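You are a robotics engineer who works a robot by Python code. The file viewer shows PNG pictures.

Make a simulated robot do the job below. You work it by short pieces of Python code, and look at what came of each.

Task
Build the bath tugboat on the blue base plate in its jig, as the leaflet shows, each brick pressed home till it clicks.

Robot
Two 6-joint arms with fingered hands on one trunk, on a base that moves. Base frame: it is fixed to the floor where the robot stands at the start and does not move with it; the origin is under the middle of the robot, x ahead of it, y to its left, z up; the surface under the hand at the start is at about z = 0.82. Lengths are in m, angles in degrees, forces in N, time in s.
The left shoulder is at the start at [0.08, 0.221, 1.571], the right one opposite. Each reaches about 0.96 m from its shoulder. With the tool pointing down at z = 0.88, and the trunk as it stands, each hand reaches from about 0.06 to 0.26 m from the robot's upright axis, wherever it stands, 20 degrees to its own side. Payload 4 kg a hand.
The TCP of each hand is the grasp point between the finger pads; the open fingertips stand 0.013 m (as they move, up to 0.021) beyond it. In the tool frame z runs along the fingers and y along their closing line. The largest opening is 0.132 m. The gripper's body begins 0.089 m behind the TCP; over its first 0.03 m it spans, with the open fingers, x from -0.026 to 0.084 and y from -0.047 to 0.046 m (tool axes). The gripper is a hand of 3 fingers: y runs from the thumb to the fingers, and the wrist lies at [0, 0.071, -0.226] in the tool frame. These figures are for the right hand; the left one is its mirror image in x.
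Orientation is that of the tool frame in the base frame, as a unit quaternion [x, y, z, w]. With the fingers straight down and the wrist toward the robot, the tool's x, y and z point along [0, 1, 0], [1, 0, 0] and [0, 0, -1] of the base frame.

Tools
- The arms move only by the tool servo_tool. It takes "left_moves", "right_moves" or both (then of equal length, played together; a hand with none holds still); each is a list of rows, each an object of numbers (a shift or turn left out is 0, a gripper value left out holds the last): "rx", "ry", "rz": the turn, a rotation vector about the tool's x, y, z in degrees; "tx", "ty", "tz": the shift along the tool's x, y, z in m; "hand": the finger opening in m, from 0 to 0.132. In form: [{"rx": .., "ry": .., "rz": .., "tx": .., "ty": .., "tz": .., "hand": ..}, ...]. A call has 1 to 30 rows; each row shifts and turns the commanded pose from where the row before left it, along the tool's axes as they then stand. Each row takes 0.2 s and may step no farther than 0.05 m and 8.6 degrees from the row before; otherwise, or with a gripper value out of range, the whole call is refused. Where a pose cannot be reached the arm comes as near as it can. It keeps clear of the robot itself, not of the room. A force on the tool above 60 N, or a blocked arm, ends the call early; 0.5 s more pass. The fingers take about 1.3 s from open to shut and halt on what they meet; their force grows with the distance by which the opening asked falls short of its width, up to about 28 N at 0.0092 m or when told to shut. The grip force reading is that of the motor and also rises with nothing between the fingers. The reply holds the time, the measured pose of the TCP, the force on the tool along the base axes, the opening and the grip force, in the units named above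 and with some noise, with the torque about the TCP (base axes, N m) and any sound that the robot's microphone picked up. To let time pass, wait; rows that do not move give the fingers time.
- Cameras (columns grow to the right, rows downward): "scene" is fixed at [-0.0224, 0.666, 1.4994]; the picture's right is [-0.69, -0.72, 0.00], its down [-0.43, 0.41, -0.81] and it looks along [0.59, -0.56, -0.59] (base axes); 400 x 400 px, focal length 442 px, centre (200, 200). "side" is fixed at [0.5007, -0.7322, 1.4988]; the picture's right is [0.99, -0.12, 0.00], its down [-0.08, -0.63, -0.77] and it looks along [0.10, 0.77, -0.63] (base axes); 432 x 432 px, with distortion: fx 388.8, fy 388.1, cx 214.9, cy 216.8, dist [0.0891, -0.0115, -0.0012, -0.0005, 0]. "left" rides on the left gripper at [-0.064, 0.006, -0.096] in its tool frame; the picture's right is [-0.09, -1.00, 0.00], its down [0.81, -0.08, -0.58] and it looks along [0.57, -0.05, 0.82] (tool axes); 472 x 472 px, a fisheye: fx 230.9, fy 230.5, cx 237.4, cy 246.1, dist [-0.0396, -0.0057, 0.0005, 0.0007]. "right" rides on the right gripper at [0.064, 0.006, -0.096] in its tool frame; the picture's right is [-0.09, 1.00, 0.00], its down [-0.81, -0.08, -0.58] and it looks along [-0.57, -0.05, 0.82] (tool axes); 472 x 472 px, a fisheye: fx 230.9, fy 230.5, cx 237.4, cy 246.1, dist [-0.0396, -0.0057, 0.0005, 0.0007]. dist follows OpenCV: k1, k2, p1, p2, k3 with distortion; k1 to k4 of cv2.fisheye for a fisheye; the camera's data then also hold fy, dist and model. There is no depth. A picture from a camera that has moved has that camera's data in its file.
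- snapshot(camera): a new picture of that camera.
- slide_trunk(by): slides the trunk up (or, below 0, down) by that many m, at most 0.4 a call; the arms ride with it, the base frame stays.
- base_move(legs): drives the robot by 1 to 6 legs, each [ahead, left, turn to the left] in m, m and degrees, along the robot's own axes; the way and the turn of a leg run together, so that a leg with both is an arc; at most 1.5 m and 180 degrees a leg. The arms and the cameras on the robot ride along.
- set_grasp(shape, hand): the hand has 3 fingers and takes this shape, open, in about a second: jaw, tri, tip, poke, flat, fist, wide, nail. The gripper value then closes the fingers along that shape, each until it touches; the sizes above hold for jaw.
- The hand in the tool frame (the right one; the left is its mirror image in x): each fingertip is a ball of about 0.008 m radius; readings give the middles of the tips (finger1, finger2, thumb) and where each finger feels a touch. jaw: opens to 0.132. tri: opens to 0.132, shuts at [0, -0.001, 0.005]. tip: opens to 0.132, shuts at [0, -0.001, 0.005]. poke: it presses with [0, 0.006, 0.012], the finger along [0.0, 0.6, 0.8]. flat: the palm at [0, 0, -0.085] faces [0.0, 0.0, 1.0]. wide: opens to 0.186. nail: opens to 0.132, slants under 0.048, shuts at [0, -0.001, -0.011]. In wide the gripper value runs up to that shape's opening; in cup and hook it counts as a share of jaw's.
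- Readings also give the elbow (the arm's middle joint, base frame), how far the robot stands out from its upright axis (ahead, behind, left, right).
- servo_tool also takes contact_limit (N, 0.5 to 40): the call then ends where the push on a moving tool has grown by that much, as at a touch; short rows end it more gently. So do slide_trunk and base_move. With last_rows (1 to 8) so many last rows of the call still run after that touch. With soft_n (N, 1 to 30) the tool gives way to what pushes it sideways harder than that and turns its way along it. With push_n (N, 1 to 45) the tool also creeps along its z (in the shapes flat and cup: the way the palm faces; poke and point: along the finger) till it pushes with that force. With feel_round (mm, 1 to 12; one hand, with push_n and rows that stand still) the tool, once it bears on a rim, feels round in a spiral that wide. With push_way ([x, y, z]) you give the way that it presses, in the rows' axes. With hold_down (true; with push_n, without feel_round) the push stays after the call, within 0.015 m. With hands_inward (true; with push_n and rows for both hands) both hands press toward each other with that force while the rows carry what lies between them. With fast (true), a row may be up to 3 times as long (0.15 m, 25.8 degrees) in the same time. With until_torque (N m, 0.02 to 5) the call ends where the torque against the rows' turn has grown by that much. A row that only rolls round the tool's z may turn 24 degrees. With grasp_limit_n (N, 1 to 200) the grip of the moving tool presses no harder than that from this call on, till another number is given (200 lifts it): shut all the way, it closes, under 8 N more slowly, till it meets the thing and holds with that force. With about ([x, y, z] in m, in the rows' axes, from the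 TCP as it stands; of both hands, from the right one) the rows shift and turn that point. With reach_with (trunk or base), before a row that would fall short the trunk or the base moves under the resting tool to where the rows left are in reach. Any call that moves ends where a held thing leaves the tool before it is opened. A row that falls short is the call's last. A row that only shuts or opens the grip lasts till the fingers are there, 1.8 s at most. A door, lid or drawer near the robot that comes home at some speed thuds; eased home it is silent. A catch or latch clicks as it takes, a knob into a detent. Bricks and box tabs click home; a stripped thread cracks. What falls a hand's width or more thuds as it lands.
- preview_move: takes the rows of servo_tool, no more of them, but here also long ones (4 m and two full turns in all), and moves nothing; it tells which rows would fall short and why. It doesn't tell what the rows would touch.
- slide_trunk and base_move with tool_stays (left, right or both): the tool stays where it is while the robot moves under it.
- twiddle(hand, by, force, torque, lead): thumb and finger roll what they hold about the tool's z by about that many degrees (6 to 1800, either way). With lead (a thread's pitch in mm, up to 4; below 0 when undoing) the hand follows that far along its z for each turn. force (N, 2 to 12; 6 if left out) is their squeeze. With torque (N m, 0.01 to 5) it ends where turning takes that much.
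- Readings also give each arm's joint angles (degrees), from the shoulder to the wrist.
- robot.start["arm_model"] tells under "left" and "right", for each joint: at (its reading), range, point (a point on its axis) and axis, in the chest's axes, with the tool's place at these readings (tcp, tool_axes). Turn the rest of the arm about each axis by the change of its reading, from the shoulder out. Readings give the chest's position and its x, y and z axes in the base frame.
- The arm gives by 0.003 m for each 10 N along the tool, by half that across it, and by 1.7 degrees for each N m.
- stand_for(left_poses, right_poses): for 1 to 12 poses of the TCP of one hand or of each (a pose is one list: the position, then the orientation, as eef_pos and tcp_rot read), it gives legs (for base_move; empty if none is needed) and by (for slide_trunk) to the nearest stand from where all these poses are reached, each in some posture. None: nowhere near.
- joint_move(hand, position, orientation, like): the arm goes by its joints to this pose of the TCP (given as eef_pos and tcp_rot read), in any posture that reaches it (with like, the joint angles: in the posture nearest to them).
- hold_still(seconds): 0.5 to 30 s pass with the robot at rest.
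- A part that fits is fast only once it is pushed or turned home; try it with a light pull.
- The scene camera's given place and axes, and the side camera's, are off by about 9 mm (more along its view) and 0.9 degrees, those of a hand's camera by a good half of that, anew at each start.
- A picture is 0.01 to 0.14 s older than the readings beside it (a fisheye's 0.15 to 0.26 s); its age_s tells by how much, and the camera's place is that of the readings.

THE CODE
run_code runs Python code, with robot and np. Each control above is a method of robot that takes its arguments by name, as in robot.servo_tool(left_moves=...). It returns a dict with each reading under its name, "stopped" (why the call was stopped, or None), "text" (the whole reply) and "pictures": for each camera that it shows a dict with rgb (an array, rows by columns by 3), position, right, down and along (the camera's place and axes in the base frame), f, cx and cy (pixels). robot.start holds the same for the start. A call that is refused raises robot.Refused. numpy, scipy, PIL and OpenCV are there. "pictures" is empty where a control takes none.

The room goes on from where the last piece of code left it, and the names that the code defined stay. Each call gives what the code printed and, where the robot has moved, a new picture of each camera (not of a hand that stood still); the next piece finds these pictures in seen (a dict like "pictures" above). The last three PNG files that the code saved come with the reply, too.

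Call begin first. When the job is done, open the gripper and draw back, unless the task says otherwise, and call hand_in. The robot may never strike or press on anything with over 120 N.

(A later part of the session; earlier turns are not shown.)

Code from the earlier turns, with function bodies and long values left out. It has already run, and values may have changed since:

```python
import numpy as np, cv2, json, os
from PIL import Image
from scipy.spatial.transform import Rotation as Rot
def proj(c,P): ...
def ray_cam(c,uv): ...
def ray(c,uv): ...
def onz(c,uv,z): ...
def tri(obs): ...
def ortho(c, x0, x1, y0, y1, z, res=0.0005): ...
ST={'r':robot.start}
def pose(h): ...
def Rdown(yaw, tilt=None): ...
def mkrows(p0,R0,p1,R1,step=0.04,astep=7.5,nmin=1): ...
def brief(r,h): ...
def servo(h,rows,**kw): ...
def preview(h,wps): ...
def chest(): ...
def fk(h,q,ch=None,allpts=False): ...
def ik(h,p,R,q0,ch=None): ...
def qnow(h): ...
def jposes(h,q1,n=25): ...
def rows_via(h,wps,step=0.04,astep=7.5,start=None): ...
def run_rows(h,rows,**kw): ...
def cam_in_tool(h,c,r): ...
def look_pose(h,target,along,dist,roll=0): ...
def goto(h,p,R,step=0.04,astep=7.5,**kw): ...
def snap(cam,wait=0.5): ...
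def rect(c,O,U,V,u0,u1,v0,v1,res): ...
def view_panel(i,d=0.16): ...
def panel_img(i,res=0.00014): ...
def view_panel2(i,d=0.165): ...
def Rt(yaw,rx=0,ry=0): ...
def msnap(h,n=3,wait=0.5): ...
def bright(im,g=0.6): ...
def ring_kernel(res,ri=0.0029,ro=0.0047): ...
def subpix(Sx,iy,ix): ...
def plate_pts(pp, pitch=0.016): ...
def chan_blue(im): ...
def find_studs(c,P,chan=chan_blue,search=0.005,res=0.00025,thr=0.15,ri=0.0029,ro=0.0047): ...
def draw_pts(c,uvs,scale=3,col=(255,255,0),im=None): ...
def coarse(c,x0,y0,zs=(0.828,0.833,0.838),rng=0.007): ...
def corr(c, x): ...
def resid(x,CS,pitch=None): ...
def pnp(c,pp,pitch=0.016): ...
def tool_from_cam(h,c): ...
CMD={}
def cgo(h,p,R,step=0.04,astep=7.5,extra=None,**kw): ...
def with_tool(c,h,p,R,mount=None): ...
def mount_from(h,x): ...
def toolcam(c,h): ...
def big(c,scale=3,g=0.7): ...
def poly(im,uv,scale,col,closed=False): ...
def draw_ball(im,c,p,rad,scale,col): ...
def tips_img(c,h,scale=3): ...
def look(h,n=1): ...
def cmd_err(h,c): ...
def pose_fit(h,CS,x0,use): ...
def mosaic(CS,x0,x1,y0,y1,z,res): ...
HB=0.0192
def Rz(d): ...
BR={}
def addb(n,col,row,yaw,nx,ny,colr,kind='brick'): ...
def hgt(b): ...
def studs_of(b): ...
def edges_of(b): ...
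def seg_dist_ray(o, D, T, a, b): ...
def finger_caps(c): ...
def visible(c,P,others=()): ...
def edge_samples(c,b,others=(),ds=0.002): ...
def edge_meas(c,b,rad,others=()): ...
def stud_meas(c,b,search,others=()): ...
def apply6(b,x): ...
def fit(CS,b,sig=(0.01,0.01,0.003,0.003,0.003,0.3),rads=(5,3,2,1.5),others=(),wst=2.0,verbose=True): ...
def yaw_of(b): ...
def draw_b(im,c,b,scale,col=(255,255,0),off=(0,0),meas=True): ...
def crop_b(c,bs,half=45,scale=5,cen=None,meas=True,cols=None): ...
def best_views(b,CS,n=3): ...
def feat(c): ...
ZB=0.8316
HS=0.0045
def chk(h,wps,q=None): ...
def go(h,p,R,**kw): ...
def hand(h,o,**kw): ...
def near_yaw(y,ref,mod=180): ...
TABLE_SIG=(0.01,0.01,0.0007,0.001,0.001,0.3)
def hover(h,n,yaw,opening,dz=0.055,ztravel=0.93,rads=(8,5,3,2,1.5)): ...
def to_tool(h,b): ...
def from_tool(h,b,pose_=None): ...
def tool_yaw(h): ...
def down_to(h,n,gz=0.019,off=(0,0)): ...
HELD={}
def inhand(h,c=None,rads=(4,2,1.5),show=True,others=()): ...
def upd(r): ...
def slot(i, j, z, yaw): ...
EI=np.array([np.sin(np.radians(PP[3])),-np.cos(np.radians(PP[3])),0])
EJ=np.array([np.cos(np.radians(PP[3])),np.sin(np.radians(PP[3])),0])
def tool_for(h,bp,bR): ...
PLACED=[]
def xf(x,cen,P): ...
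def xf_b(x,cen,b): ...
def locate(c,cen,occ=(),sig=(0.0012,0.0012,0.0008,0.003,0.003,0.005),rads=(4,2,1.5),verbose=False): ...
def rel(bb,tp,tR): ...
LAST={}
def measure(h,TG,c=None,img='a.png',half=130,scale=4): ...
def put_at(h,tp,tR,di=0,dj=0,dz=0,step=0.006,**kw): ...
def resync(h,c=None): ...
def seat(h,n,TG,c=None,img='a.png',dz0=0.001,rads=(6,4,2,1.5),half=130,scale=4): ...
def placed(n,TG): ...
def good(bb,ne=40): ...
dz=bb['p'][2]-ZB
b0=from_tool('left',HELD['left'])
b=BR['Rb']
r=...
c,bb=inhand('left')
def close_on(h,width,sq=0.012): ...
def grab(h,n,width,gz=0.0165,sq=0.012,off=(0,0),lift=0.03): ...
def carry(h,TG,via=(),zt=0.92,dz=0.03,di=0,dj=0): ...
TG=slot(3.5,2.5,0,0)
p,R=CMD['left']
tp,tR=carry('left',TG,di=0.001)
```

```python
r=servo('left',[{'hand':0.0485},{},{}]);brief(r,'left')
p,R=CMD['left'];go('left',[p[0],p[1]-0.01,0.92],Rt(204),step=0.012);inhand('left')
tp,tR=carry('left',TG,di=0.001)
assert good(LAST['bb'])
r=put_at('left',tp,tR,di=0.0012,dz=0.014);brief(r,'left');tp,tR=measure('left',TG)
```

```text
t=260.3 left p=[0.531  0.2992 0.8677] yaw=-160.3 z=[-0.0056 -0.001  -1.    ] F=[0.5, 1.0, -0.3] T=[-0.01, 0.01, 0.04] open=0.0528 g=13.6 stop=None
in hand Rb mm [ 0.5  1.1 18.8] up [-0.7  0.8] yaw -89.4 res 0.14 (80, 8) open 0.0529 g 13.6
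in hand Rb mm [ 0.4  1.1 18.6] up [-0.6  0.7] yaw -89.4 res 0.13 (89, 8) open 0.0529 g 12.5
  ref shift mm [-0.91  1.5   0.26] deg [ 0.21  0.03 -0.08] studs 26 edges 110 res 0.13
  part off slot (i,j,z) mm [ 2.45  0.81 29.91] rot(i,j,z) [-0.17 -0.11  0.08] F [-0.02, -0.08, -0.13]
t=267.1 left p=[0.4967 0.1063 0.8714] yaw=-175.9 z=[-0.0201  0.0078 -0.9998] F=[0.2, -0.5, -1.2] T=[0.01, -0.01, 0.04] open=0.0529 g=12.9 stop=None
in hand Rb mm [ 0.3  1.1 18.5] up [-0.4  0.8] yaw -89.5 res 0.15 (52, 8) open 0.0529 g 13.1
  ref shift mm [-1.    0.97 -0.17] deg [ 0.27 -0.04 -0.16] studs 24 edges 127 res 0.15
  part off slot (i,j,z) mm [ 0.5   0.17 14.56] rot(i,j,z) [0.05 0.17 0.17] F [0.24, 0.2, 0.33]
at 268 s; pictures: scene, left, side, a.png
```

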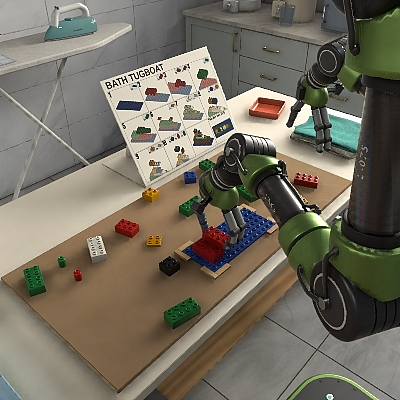

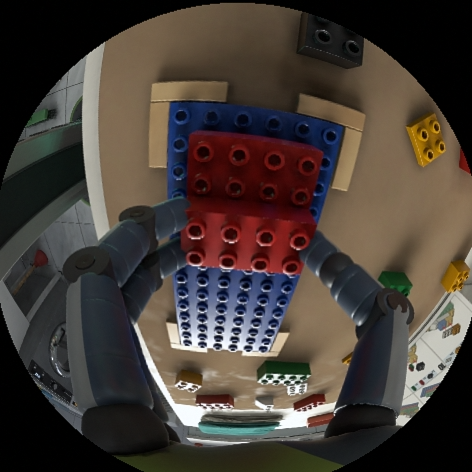

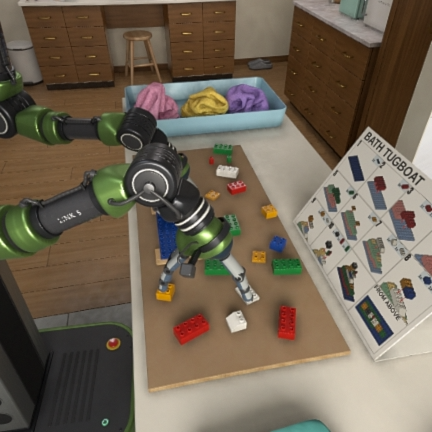

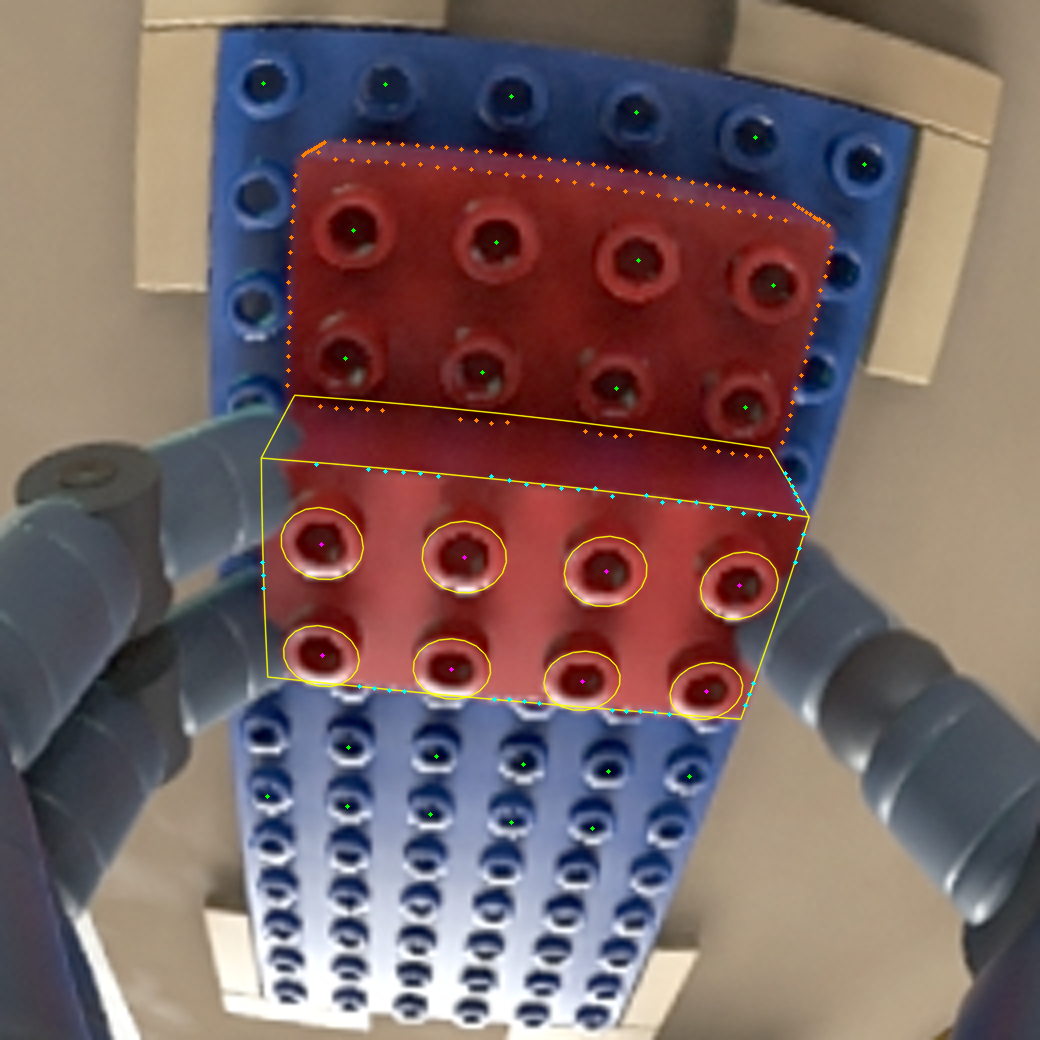

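```python
def Fz(h): return ST['r'].get(h+'_mean force',ST['r'][h+'_force'])[2]
def lower(h,TG,di=0,dj=0,fmax=4,tol=0.45):
    tp,tR=LAST['tp'],LAST['tR']
    for k in range(4):
        put_at(h,tp,tR,di=di,dj=dj,dz=0.0062,step=0.004);tp,tR=measure(h,TG)
        if np.hypot(LAST['d'][0]-di*1000,LAST['d'][1]-dj*1000)<tol and abs(LAST['a'][2])<0.6: break
        if Fz(h)>3: print('unexpected force');return False
    put_at(h,tp,tR,di=di,dj=dj,dz=0.0032,step=0.002);measure(h,TG)
    for k in range(4):
        if Fz(h)>fmax or LAST['d'][2]<0.6: break
        go(h,CMD[h][0]-[0,0,0.0012],CMD[h][1]);measure(h,TG)
    return True
lower('left',TG,di=0.0002)
```

```text
in hand Rb mm [ 0.4  1.  18.4] up [-0.7  1. ] yaw -89.7 res 0.14 (54, 8) open 0.0529 g 13.1
  ref shift mm [-0.25  1.02 -0.4 ] deg [ 0.13 -0.01  0.18] studs 20 edges 118 res 0.14
  part off slot (i,j,z) mm [ 0.34 -0.68  6.48] rot(i,j,z) [ 0.21 -0.21 -0.17] F [0.17, -0.25, -0.32]
in hand Rb mm [ 0.3  1.1 18.4] up [-0.6  0.8] yaw -89.6 res 0.14 (53, 8) open 0.0529 g 13.2
  ref shift mm [-1.14  1.46  0.22] deg [0.32 0.04 0.32] studs 20 edges 113 res 0.17
  part off slot (i,j,z) mm [0.62 0.82 5.61] rot(i,j,z) [-0.08 -0.07 -0.22] F [0.2, 0.23, 0.06]
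in hand Rb mm [ 0.3  0.9 18.5] up [-0.6  0.6] yaw -89.6 res 0.17 (54, 8) open 0.0524 g 12.8
  ref shift mm [-0.62  1.42  0.43] deg [0.35 0.01 0.1 ] studs 20 edges 121 res 0.15
  part off slot (i,j,z) mm [ 0.11 -0.32  5.94] rot(i,j,z) [-0.24 -0.07  0.22] F [-0.05, 0.0, 0.13]
in hand Rb mm [-0.3  1.2 20.9] up [3.3 1.1] yaw -89.6 res 0.16 (47, 6) open 0.053 g 14.2
  ref shift mm [-0.94 -0.22 -1.42] deg [-0.02 -0.   -0.25] studs 0 edges 63 res 0.10
  part off slot (i,j,z) mm [-2.05  0.03  2.61] rot(i,j,z) [0.45 4.29 0.36] F [-0.61, -0.9, 6.07]
at 273 s; pictures: scene, left, side, a.png
```

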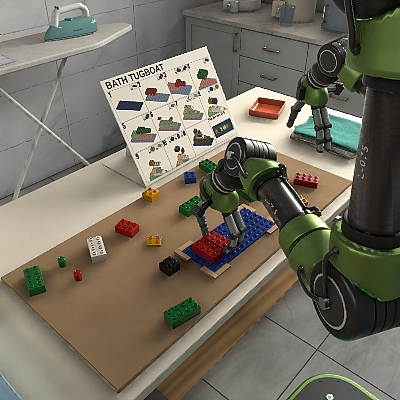

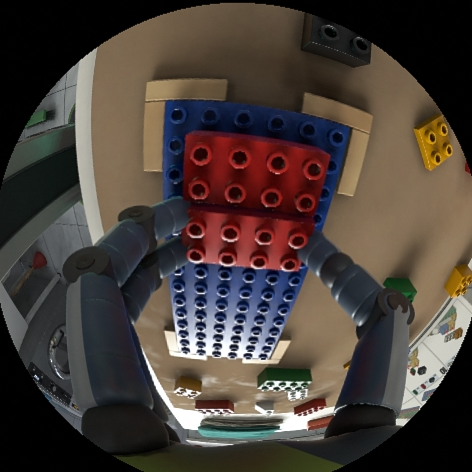

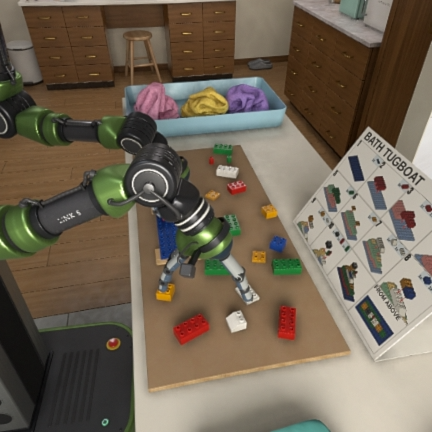

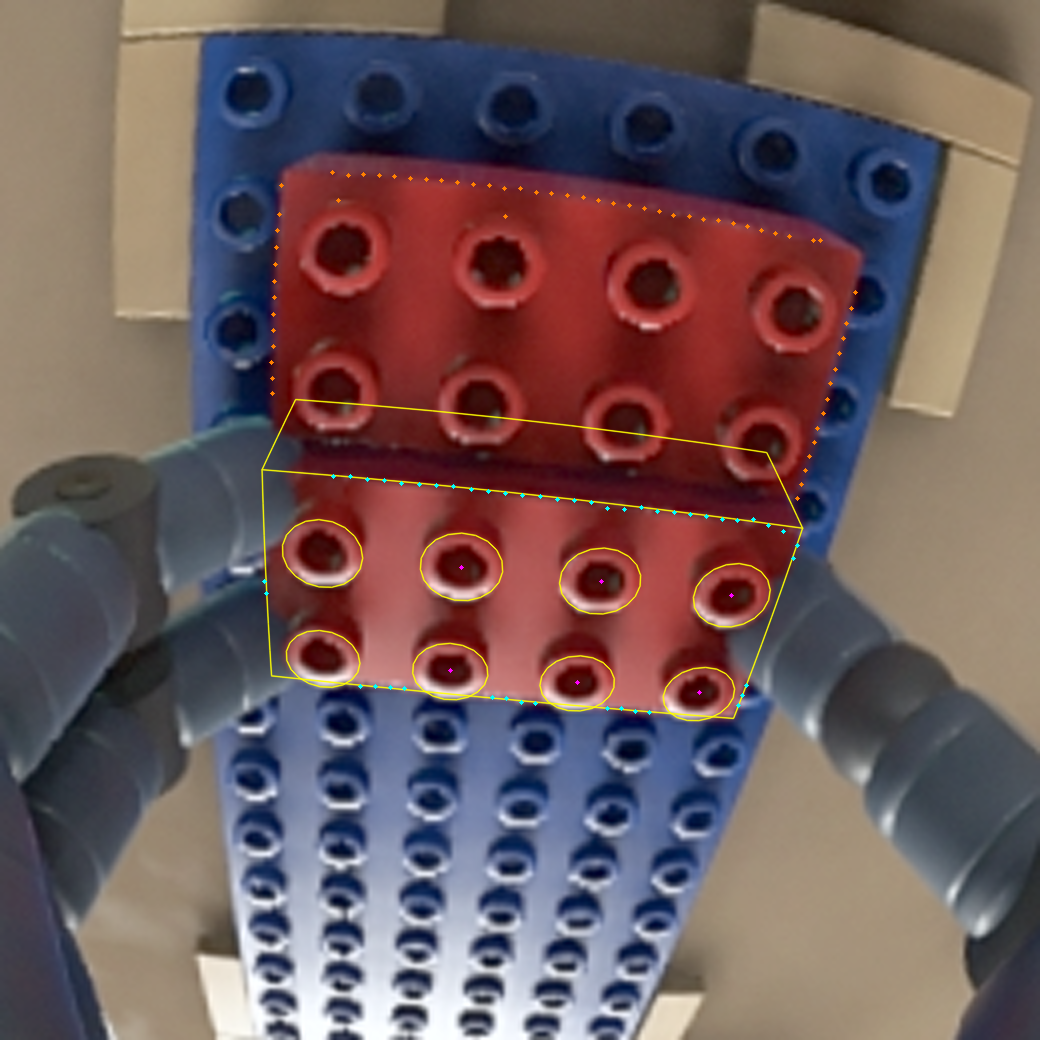

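```python
def measure(h,TG,c=None,img='a.png',half=130,scale=4):
    c=c or look(h)
    x,info=locate(c,TG[0],[from_tool(h,HELD[h],c['cmd'])],sig=(0.002,0.002,0.003,0.005,0.005,0.005),rads=(7,4,2,1.5))
    c,bb=inhand(h,c,rads=(5,3,2,1.5),others=[xf_b(x,TG[0],o) for o in PLACED],show=False)
    tp=xf(x,TG[0],TG[0]);tR=Rot.from_rotvec(x[3:]).as_matrix()@TG[1];t=HELD[h]
    d,a=rel(bb,tp,tR);print('off slot',np.round(d,2),'rot',np.round(a,1),'F',np.round(ST['r'].get(h+'_mean force',ST['r'][h+'_force']),1),'| hand',np.round(t['p']*1000,1),'g',ST['r'][h+'_grip_force'],'%.2f'%bb['res'],bb['nm'],'| ref',np.round(x[:3]*1000,1),info['ns'],info['ne'],'%.2f'%info['res'])
    LAST.update(c=c,bb=bb,x=x,tp=tp,tR=tR,d=d,a=a,info=info)
    if img:
        cen=proj(c,bb['p'])[0];u0,v0=np.clip(np.round(cen).astype(int)-half,0,472-2*half)
        im=crop_b(c,[bb],half,scale,cen=cen);draw_pts(None,info['SU']-[u0,v0],scale,(0,255,0),im)
        if len(info['EU']): draw_pts(None,info['EU']-[u0,v0],scale,(255,128,0),im)
        Image.fromarray(im).save(img)
    return tp,tR
tp,tR=measure('left',TG);print(cmd_err('left',LAST['c']),ST['r']['left_torque'],ST['r']['left_fingertips'],ST['r'].get('left_touch'))
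```

```text
off slot [0.52 0.11 2.66] rot [0.1 5.1 0.6] F [-0.6 -1.3  6. ] | hand [-0.4  1.3 21.5] g 14.0 0.13 (49, 6) | ref [-1.2  2.4 -2. ] 25 98 0.11
(array([ 0.9, -2.5,  3.1]), array([-0.14,  0.39,  0.33])) [-0.02, 0.13, 0.04] [[-0.0118, 0.0347, 0.0047], [0.0125, 0.0343, 0.0055], [-0.0001, -0.034, 0.0034]] [[-0.0113, 0.032, 0.0056], [0.0124, 0.0334, 0.005], [-0.0009, -0.0311, 0.0026]]
at 274 s; pictures: scene, side, a.png
```

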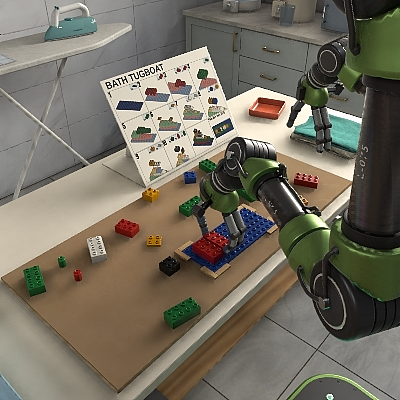

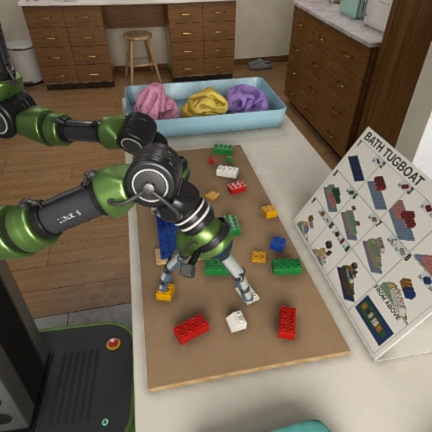

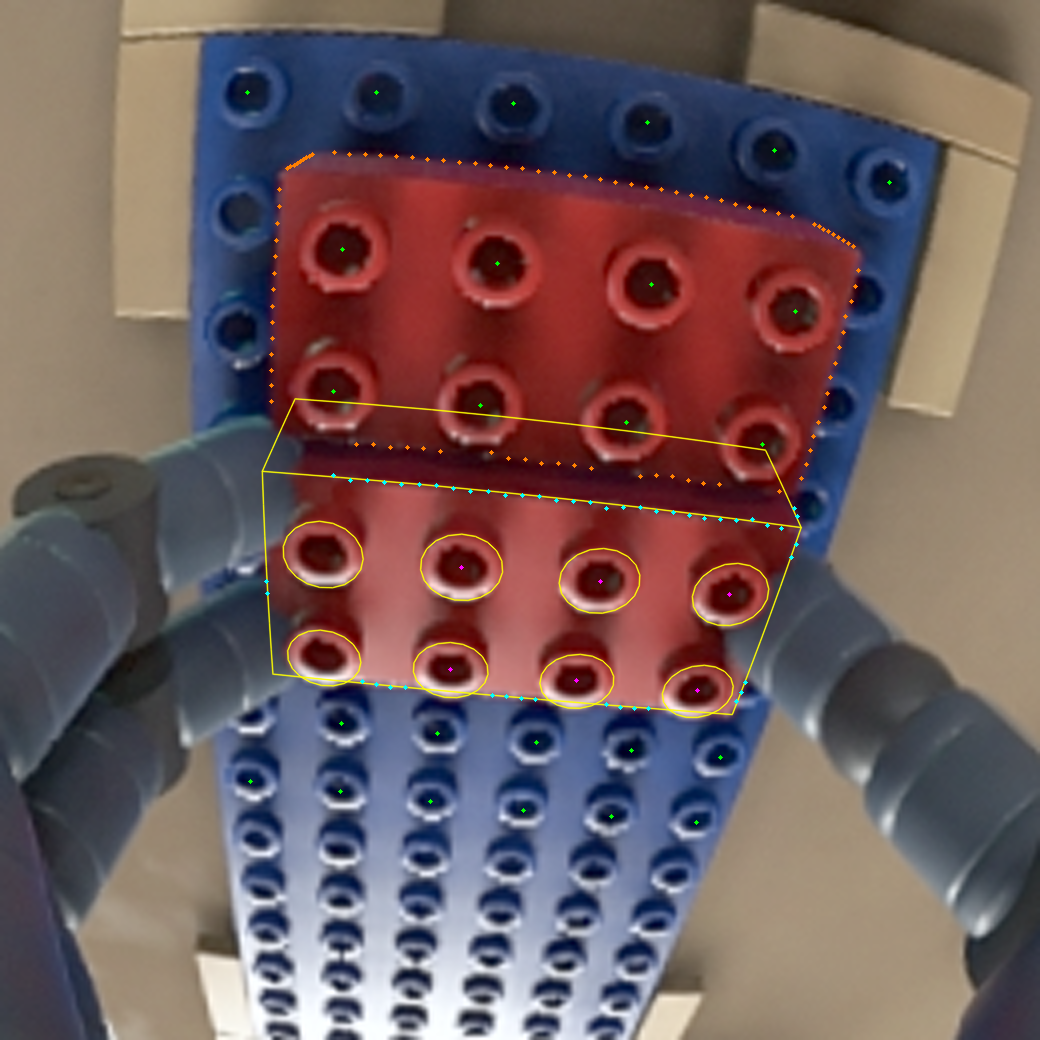

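```python
def release(h,n,TG,opening,up=0.02):
    r=servo(h,[{'hand':opening}]);brief(r,h)
    p,R=CMD[h];go(h,p+[0,0,up],R,step=0.008)
    return seat(h,n,TG,dz0=0.002)
tp,tR=release('left','Rb',TG,0.080)
```

```text
t=274.6 left p=[0.4952 0.1064 0.8609] yaw=-175.7 z=[-0.019   0.0149 -0.9997] F=[-0.7, -0.2, 0.5] T=[-0.01, 0.0, -0.02] open=0.0795 g=0.0 stop=None
Rb off slot (i,j,z) mm [0.25 0.18 2.52] rot [0.02 6.59 0.23] res 0.13 (79, 8) | ref [-0.6  1.4 -0.3] 35 104 0.15
at 276 s; pictures: scene, left, side, a.png
```

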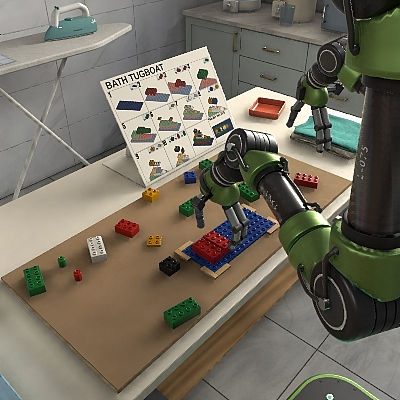

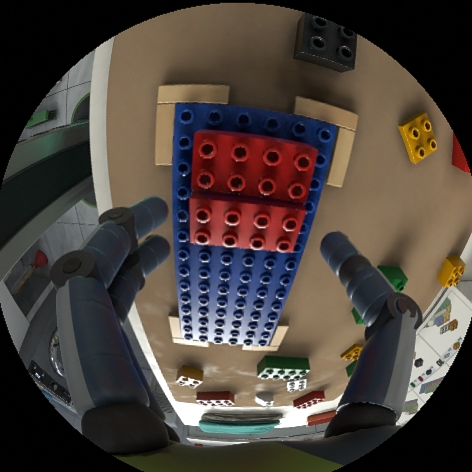

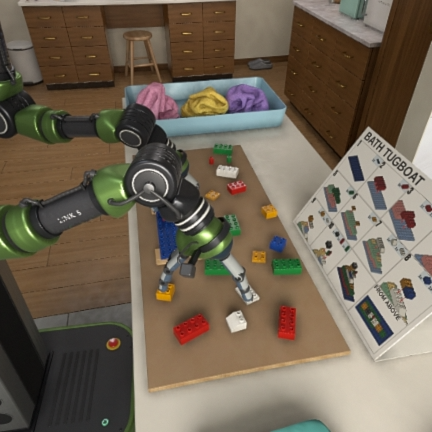

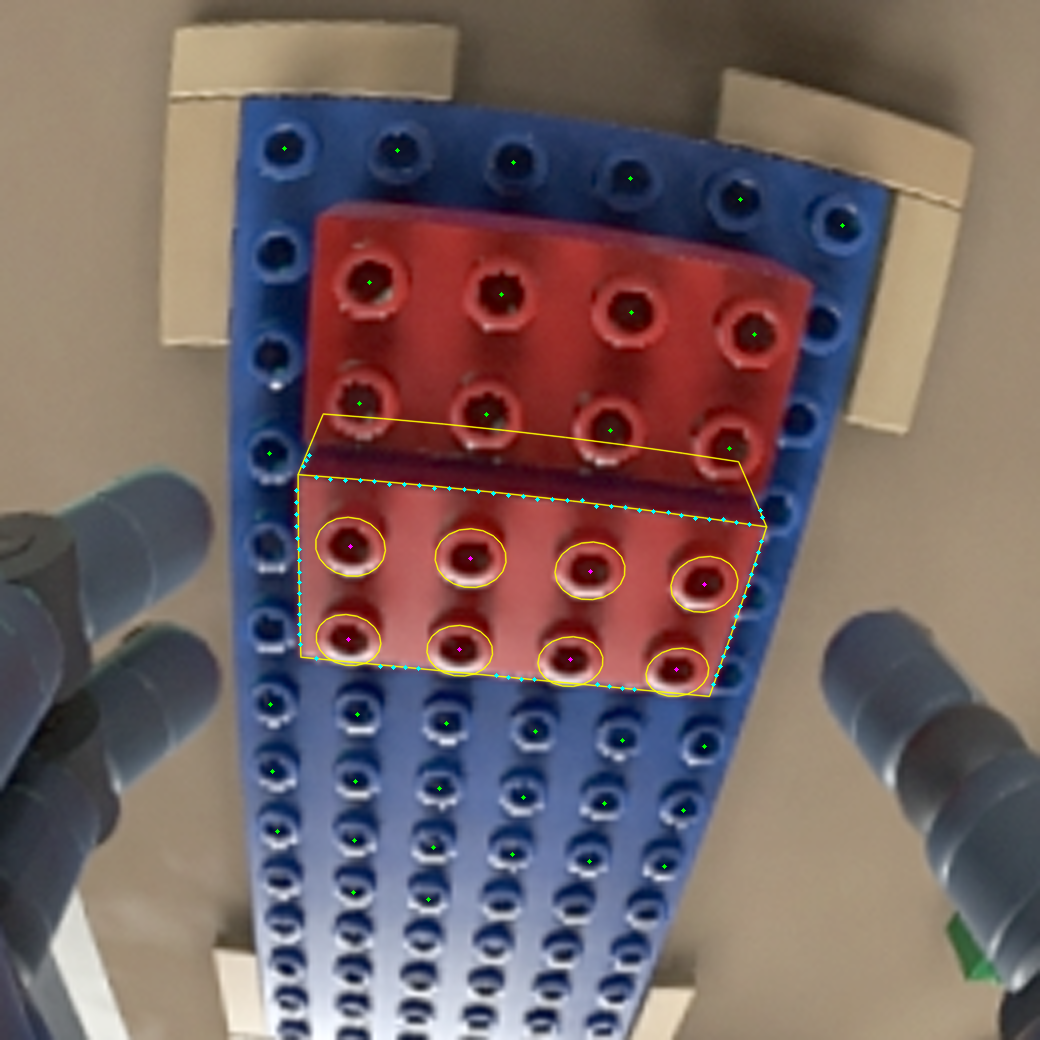

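```python
def press(h,tp,ztop,yaw=183.4,opening=0.018,forces=(10,20,28),di=0,dj=0,up=0.03,rows=8):
    # ztop: height of the stud tops when home
    p,R=CMD[h];zs=ztop+0.004+0.026
    if p[2]<zs: go(h,[p[0],p[1],zs],R,step=0.01)
    q=tp+di*EI+dj*EJ
    go(h,[q[0],q[1],max(zs,p[2])],Rt(yaw));hand(h,opening)
    go(h,[q[0],q[1],ztop+0.004+0.014],Rt(yaw),step=0.008)
    clicked=False
    for F in forces:
        r=servo(h,[{}]*rows,push_n=F);brief(r,h)
        if 'click' in str(r.get('heard')): clicked=True;break
        if r['stopped']: break
    r=servo(h,[{'tz':-0.006},{'tz':-0.01},{'tz':-(up-0.016)}]);print('CLICK' if clicked else 'no click')
    return clicked
def verify(h,n,TG,opening=0.08):
    hand(h,opening);resync(h);seat(h,n,TG,dz0=0.0)
    ok=np.abs(LAST['d']).max()<0.9 and np.abs(LAST['a'][:2]).max()<1.8
    print('home' if ok else 'NOT home');return ok
ck=press('left',tp,tp[2]+HB+HS)
if verify('left','Rb',TG) and ck: placed('Rb',TG)
```

```text
t=282.4 left p=[0.4947 0.1075 0.8745] yaw=-176.3 z=[-0.003   0.0056 -1.    ] F=[-1.7, 1.1, 11.9] T=[0.1, 0.03, -0.02] open=0.0178 g=0.0 stop=None
   [heard] click
t=284.2 left p=[0.4947 0.1074 0.8711] yaw=-176.0 z=[-0.003   0.0056 -1.    ] F=[-3.2, 2.2, 26.1] T=[0.04, 0.16, 0.13] open=0.0177 g=0.2 stop=None
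CLICK
Rb off slot (i,j,z) mm [-0.18 -0.05  0.42] rot [-0.13 -0.    0.14] res 0.11 (51, 8) | ref [-1.8  1.6  0.4] 41 99 0.16
home
at 287 s; pictures: scene, left, side, a.png
```

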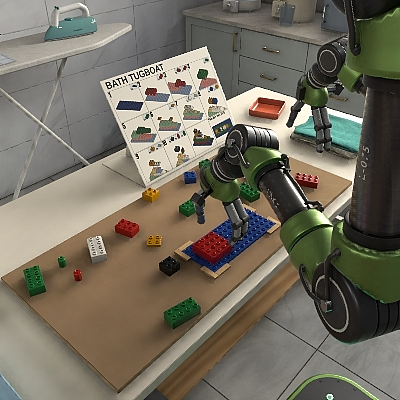

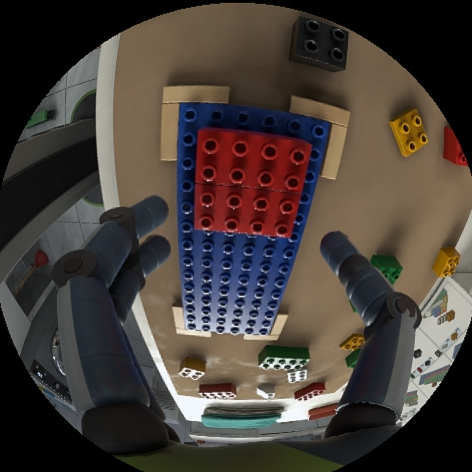

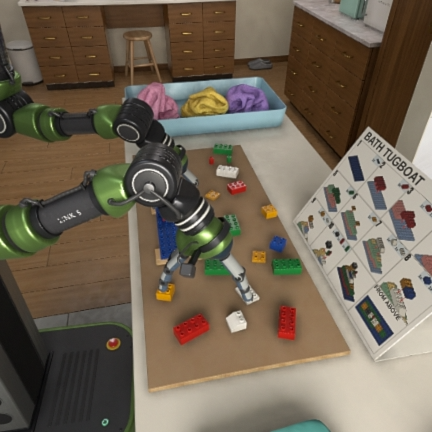

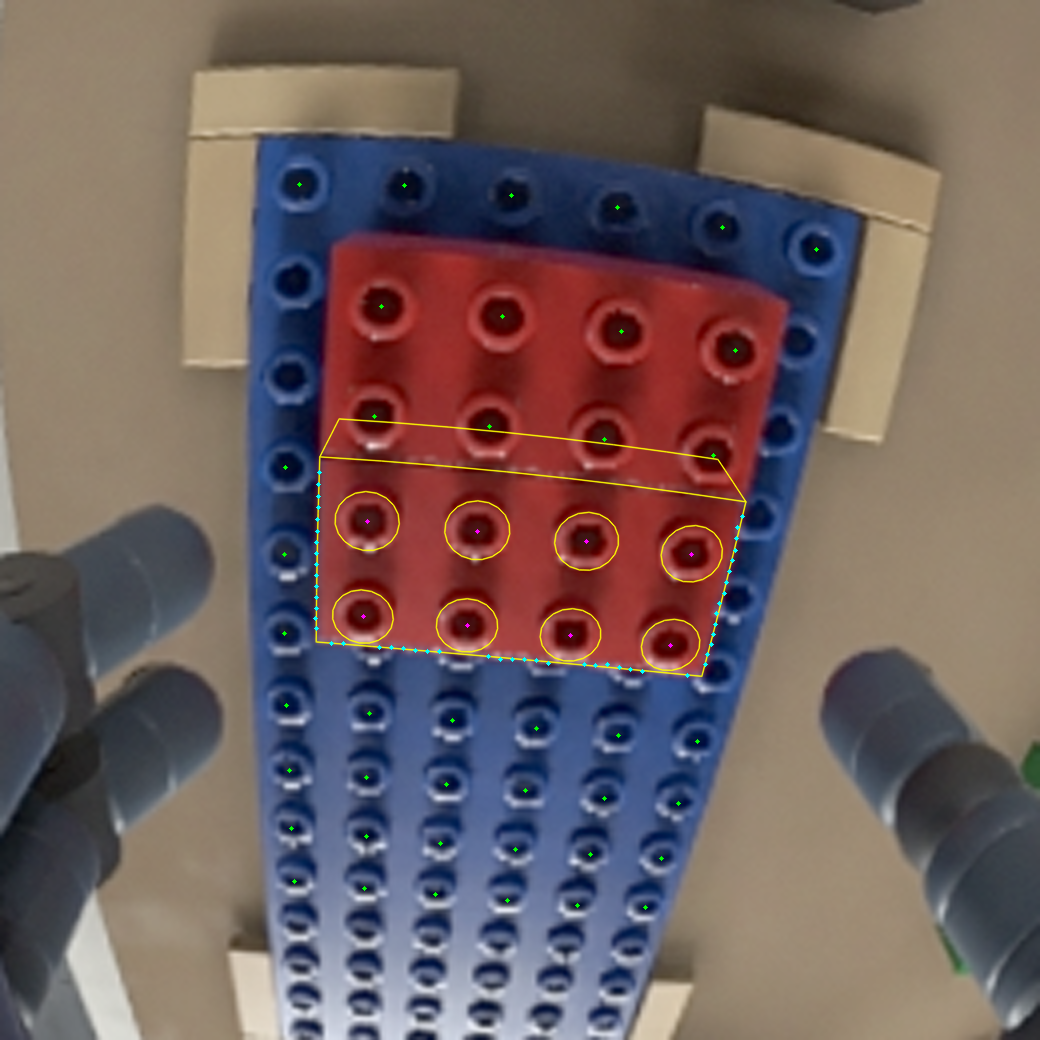

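```python
def park(h):
    p,R=CMD[h];go(h,[p[0],p[1],max(p[2],0.98)],R,step=0.02)
    if h=='left': go(h,[0.52,0.36,0.98],Rt(220))
    else: go(h,[0.52,-0.30,0.98],Rt(145))
park('left')
resync('right')
for n,h,yaw in (('Rc','right',71.8),('Rd','left',205.5),('R3','left',288.5),('R3','right',108.5),('Ga','left',252.8),('Gb','left',262.8),('Gd','right',175.4),('Ge','right',173.2),('Gc','right',183.4),('W','left',246.7),('S','right',100.8),('WP','left',201.8),('K','left',273.4),('Ya','left',193.9)):
    b=BR[n];o=[]
    for z in (0.848,0.93):
        q,e=ik(h,np.array([b['p'][0],b['p'][1],z]),Rt(yaw),[0,20,0,80,-25,-80,-110]);o.append((np.round(q),round(e,3)))
    print(n,h,yaw,o)
for h,yaw in (('left',273.4),('right',93.4)):
    for z in (0.87,0.93): print(h,ik(h,np.array([0.51,0.123,z]),Rt(yaw),[0,20,0,80,-25,-80,-110]))
```

```text
Rc right 71.8 [(array([ -2.,  31.,   0.,  51., -37., -96., -69.]), np.float64(0.0)), (array([  -2.,   29.,    0.,   68.,  -39., -108.,  -79.]), np.float64(0.0))]
Rd left 205.5 [(array([-61.,  37.,   0.,  40., -41., -78., -84.]), np.float64(0.0)), (array([-61.,  34.,   0.,  60., -40., -91., -95.]), np.float64(0.0))]
R3 left 288.5 [(array([  -8.,   27.,    0.,   56.,  -36., -102.,  -66.]), np.float64(0.0)), (array([  -8.,   26.,    0.,   72.,  -39., -113.,  -75.]), np.float64(0.0))]
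R3 right 108.5 [(array([-45.,  53.,   0.,  12., -36., -68., -48.]), np.float64(0.376)), (array([-45.,  60.,   0.,  12., -35., -82., -55.]), np.float64(0.2))]
Ga left 252.8 [(array([  19.,   22.,    0.,   65.,  -35.,  -65., -117.]), np.float64(0.0)), (array([  19.,   22.,    0.,   79.,  -32.,  -77., -125.]), np.float64(0.0))]
Gb left 262.8 [(array([  0., -24.,   0., 115., -40., -86., -97.]), np.float64(0.0)), (array([   0.,  -23.,    0.,  128.,  -40.,  -97., -105.]), np.float64(0.0))]
Gd right 175.4 [(array([ -12.,   22.,    0.,   65.,  -14.,  -49., -158.]), np.float64(0.0)), (array([ -12.,   22.,    0.,   79.,  -12.,  -63., -162.]), np.float64(0.0))]
Ge right 173.2 [(array([ -20.,   -2.,    0.,   96.,  -20.,  -59., -148.]), np.float64(0.0)), (array([ -20.,   -1.,    0.,  108.,  -18.,  -72., -153.]), np.float64(0.0))]
Gc right 183.4 [(array([ -33.,   16.,    0.,   74.,  -22.,  -56., -143.]), np.float64(0.0)), (array([ -33.,   16.,    0.,   87.,  -20.,  -69., -149.]), np.float64(0.0))]
W left 246.7 [(array([   3.,   15.,    0.,   75.,  -37.,  -74., -111.]), np.float64(0.0)), (array([   3.,   15.,    0.,   89.,  -35.,  -85., -119.]), np.float64(0.0))]
S right 100.8 [(array([ -5.,   6.,   0.,  87., -40., -89., -96.]), np.float64(0.0)), (array([  -5.,    7.,    0.,   99.,  -40.,  -99., -105.]), np.float64(0.0))]
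WP left 201.8 [(array([-47.,  40.,   0.,  35., -41., -65., -97.]), np.float64(0.0)), (array([ -47.,   35.,    0.,   57.,  -37.,  -78., -109.]), np.float64(0.0))]
K left 273.4 [(array([ -10.,   -3.,    0.,   98.,  -40., -102.,  -82.]), np.float64(0.0)), (array([ -10.,   -2.,    0.,  110.,  -42., -113.,  -92.]), np.float64(0.0))]
Ya left 193.9 [(array([ -16.,   26.,    0.,   58.,  -24.,  -51., -140.]), np.float64(0.0)), (array([ -16.,   25.,    0.,   74.,  -21.,  -65., -147.]), np.float64(0.0))]
left (array([ -25.936 ,    0.4866,    0.    ,   97.1118,  -37.9489, -114.5337,  -71.7089]), np.float64(2.858656650297037e-08))
left (array([ -25.584 ,   -2.6968,    0.    ,  110.5459,  -39.4729, -115.    ,  -78.8991]), np.float64(0.13582332849035136))
right (array([ -50.668 ,   23.175 ,    0.    ,   66.8793,  -29.4538, -115.    ,  -51.2607]), np.float64(0.0686566529372596))
right (array([ -50.7477,   16.4143,    0.    ,   86.5369,  -32.4706, -115.    ,  -59.4475]), np.float64(0.26832554238809153))
at 292 s; pictures: scene, left, side
```

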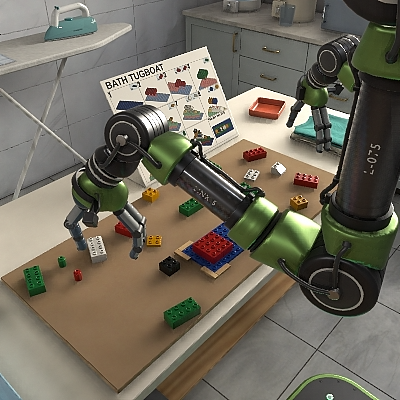

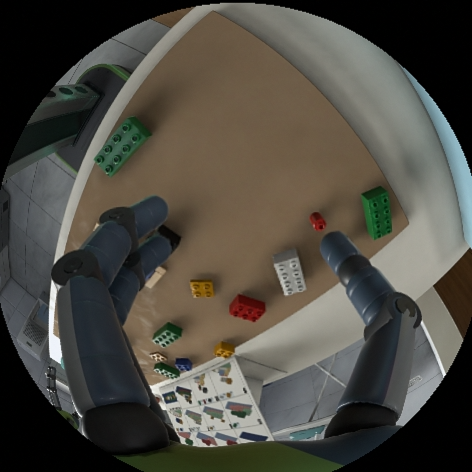

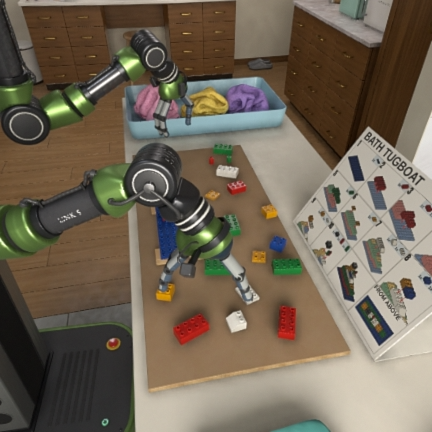

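```python
go('right',[0.64,-0.27,0.93],Rt(110))
c=hover('right','Rc',71.8,0.082)
assert good(BR['Rc'])
grab('right','Rc',0.064,sq=0.013)
```

```text
cmd err (array([-0.5, -3.2,  0.9]), array([-0.29,  0.29, -0.04]))
Rc [ 0.7057 -0.2674  0.8291] yaw 72.2 up [-0. -0.] res 0.18 (132, 8)
t=298.9 right p=[ 0.7067 -0.2692  0.8466] yaw=71.8 z=[-0.0046 -0.0033 -1.    ] F=[-0.8, -0.3, 2.2] T=[0.11, -0.03, 0.02] open=0.0826 g=0.1 stop=None
Rc [ 0.7049 -0.2677  0.8292] yaw 72.5 up [-0.  0.] res 0.17 (126, 8)
in tool mm [ 0.7168 -0.4542 16.4226]
t=303.7 right p=[ 0.7062 -0.2676  0.8486] yaw=71.7 z=[-0.002   0.0003 -1.    ] F=[-0.1, 2.2, 7.8] T=[0.12, -0.04, 0.04] open=0.0542 g=9.4 stop=None
[[0.0115, 0.0369, 0.0047], [-0.0124, 0.0368, 0.0054], [-0.001, -0.0342, 0.0029]] None
in hand Rc mm [-0.7  1.  18.7] up [ 0.8 -0.1] yaw 89.9 res 0.13 (94, 8) open 0.0531 g 6.5
[[0.0114, 0.035, 0.0043], [-0.0117, 0.0352, 0.0051], [-0.0002, -0.0343, 0.0042]] [[0.0124, 0.0329, 0.0049], [-0.0116, 0.0327, 0.005], [-0.0003, -0.0305, 0.0037]]
at 306 s; pictures: scene, right, side, a.png
```

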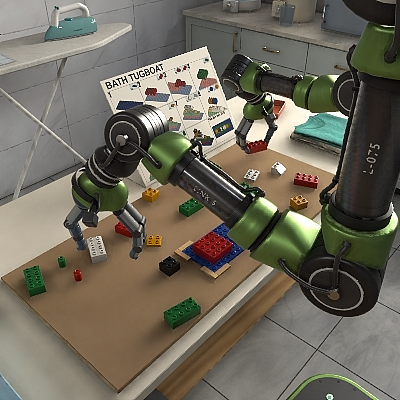

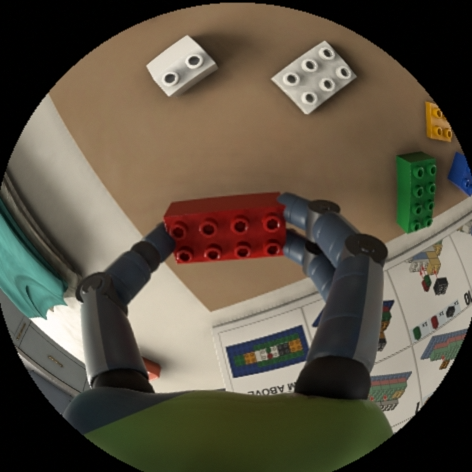

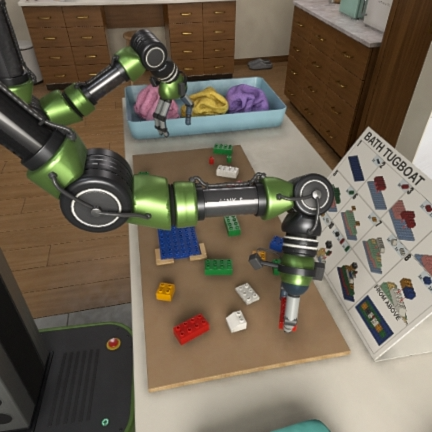

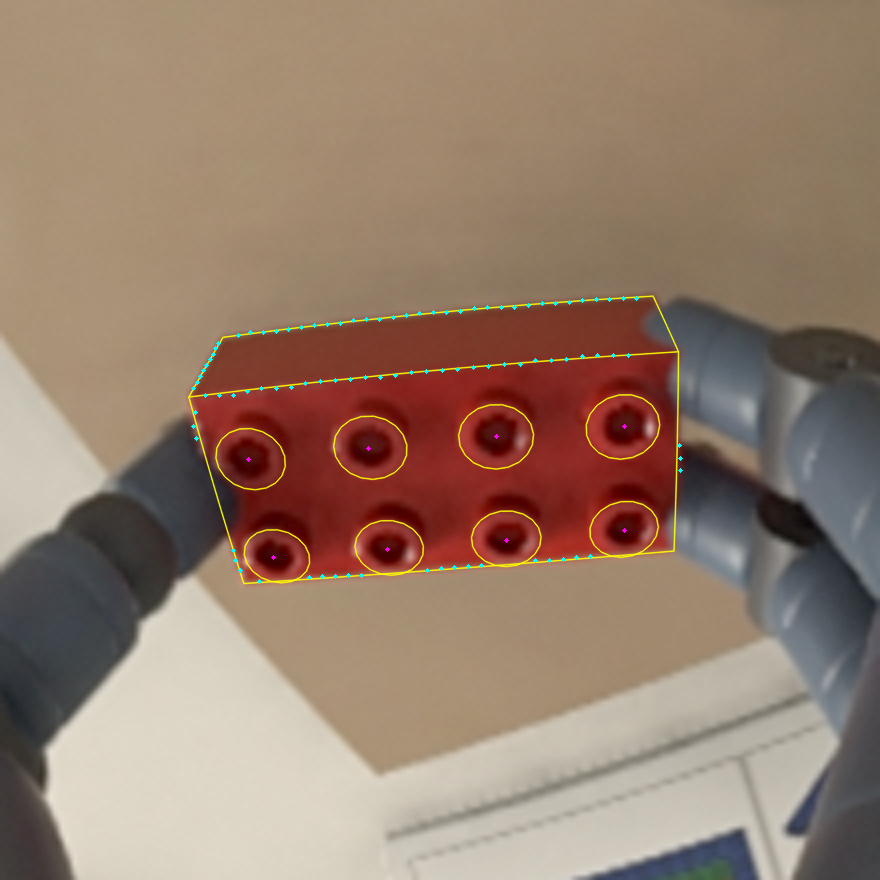

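```python
def pick_slot(h,i,j,z,yaw,want=183.4,sym=180):
    best=None
    for k in range(360//sym):
        TG=slot(i,j,z,yaw+k*sym);p,R=tool_for(h,*TG);y=np.degrees(np.arctan2(R[1,1],R[0,1]));e=abs((y-want+180)%360-180)
        if best is None or e<best[0]: best=(e,TG)
    assert best[0]<15,best[0];return best[1]
TG=pick_slot('right',5.5,2.5,0,0)
tp,tR=carry('right',TG,via=[([0.62,-0.2,0.92],Rt(130))],di=0.001)
assert good(LAST['bb'])
r=put_at('right',tp,tR,di=0.0012,dz=0.014);tp,tR=measure('right',TG)
assert Fz('right')<2
lower('right',TG,di=0.0002,fmax=3)
```

```text
off slot [ 3.56  2.78 31.  ] rot [-1.2 -1.8  0.3] F [-0.1  0.2 -0.2] | hand [ 0.4  1.6 17.4] g 6.7 0.11 (95, 3) | ref [-3.4  1.3  0.3] 49 55 0.17
off slot [ 0.65  0.2  13.93] rot [ 0.7 -0.  -0.6] F [-0.  -0.1 -0.1] | hand [ 0.4  1.3 17.4] g 6.9 0.15 (95, 2) | ref [-3.3  0.8  0.4] 46 65 0.20
off slot [1.24 0.26 6.91] rot [ 0.6 -0.8 -0.1] F [-0.1  0.1 -0.1] | hand [ 0.6  1.4 17.2] g 6.5 0.10 (94, 0) | ref [-3.7  1.6 -0.1] 47 68 0.21
off slot [ 0.08 -0.4   6.63] rot [-0.6  0.4  0.1] F [ 0.  -0.3 -0.3] | hand [ 0.6  1.4 17.2] g 6.7 0.11 (96, 2) | ref [-3.3  1.5 -0.6] 42 68 0.20
off slot [-0.38 -0.11  2.87] rot [0.3 6.7 0.3] F [-0.6 -2.6  7.4] | hand [-0.6  1.1 19.3] g 10.0 0.15 (97, 8) | ref [-3.   2.2 -2.3] 45 68 0.20
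at 319 s; pictures: scene, right, side, a.png
```

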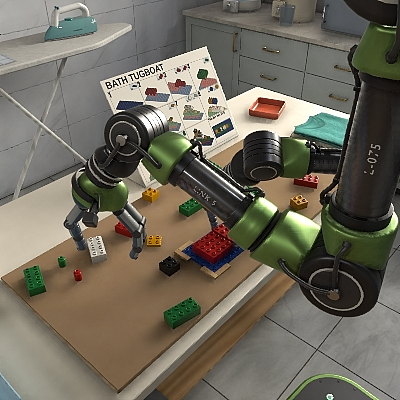

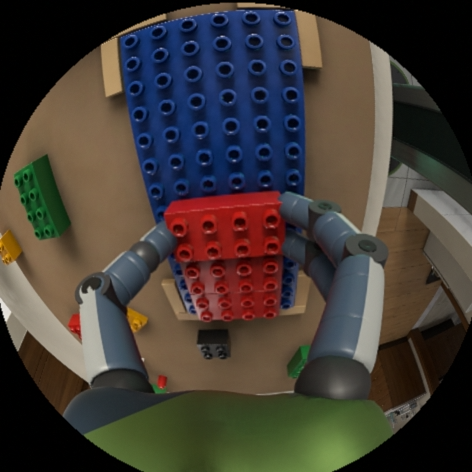

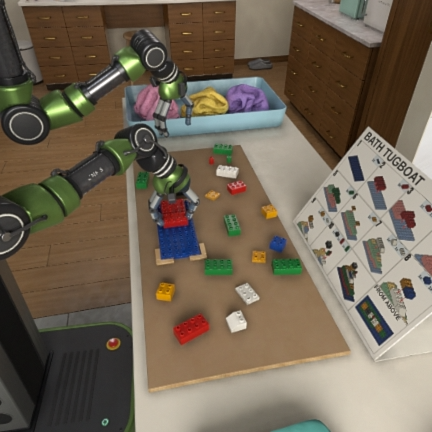

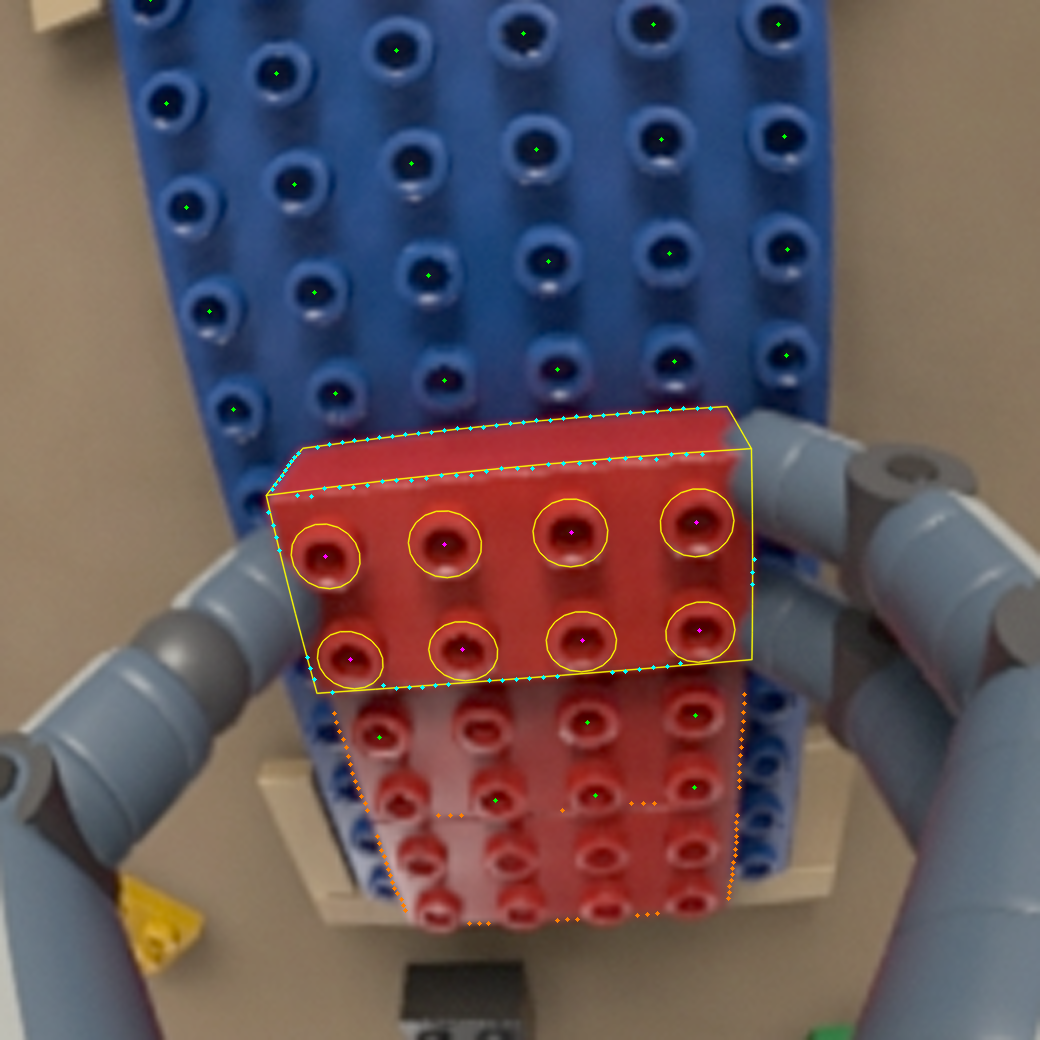

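```python
def finish(h,n,TG,opening,popen=0.018,yaw=183.4,**kw):
    tp,tR=release(h,n,TG,opening)
    d,a=LAST['d'],LAST['a']
    assert np.hypot(d[0],d[1])<1.3 and d[2]<4.3 and abs(a[2])<2 and good(LAST['bb'],15),'check'
    ck=press(h,tp,tp[2]+hgt(BR[n])+HS,yaw=yaw,opening=popen,**kw)
    if verify(h,n,TG) and ck: placed(n,TG)
finish('right','Rc',TG,0.080)
```

```text
t=320.6 right p=[0.4967 0.0762 0.8602] yaw=-176.7 z=[ 0.0065  0.0214 -0.9997] F=[0.2, -0.5, 0.3] T=[0.0, 0.0, -0.02] open=0.0783 g=0.0 stop=None
Rc off slot (i,j,z) mm [-0.22 -0.03  2.98] rot [0.46 8.22 0.13] res 0.14 (134, 8) | ref [-3.5  1.4 -0.3] 55 84 0.25
t=328.0 right p=[0.4959 0.0775 0.8738] yaw=-176.8 z=[ 0.0027  0.0057 -1.    ] F=[0.1, -0.1, 6.2] T=[-0.03, 0.06, 0.0] open=0.0185 g=0.1 stop=None
   [heard] click
t=330.3 right p=[0.4953 0.079  0.8712] yaw=-176.8 z=[ 0.007   0.0044 -1.    ] F=[-0.7, -0.1, 20.0] T=[-0.08, 0.02, -0.03] open=0.0156 g=0.0 stop=None
CLICK
Rc off slot (i,j,z) mm [-0.13 -0.11  0.66] rot [-0.4   1.57  0.31] res 0.13 (125, 8) | ref [-1.1  1.2 -0.7] 57 85 0.23
home
at 334 s; pictures: scene, right, side, a.png
```

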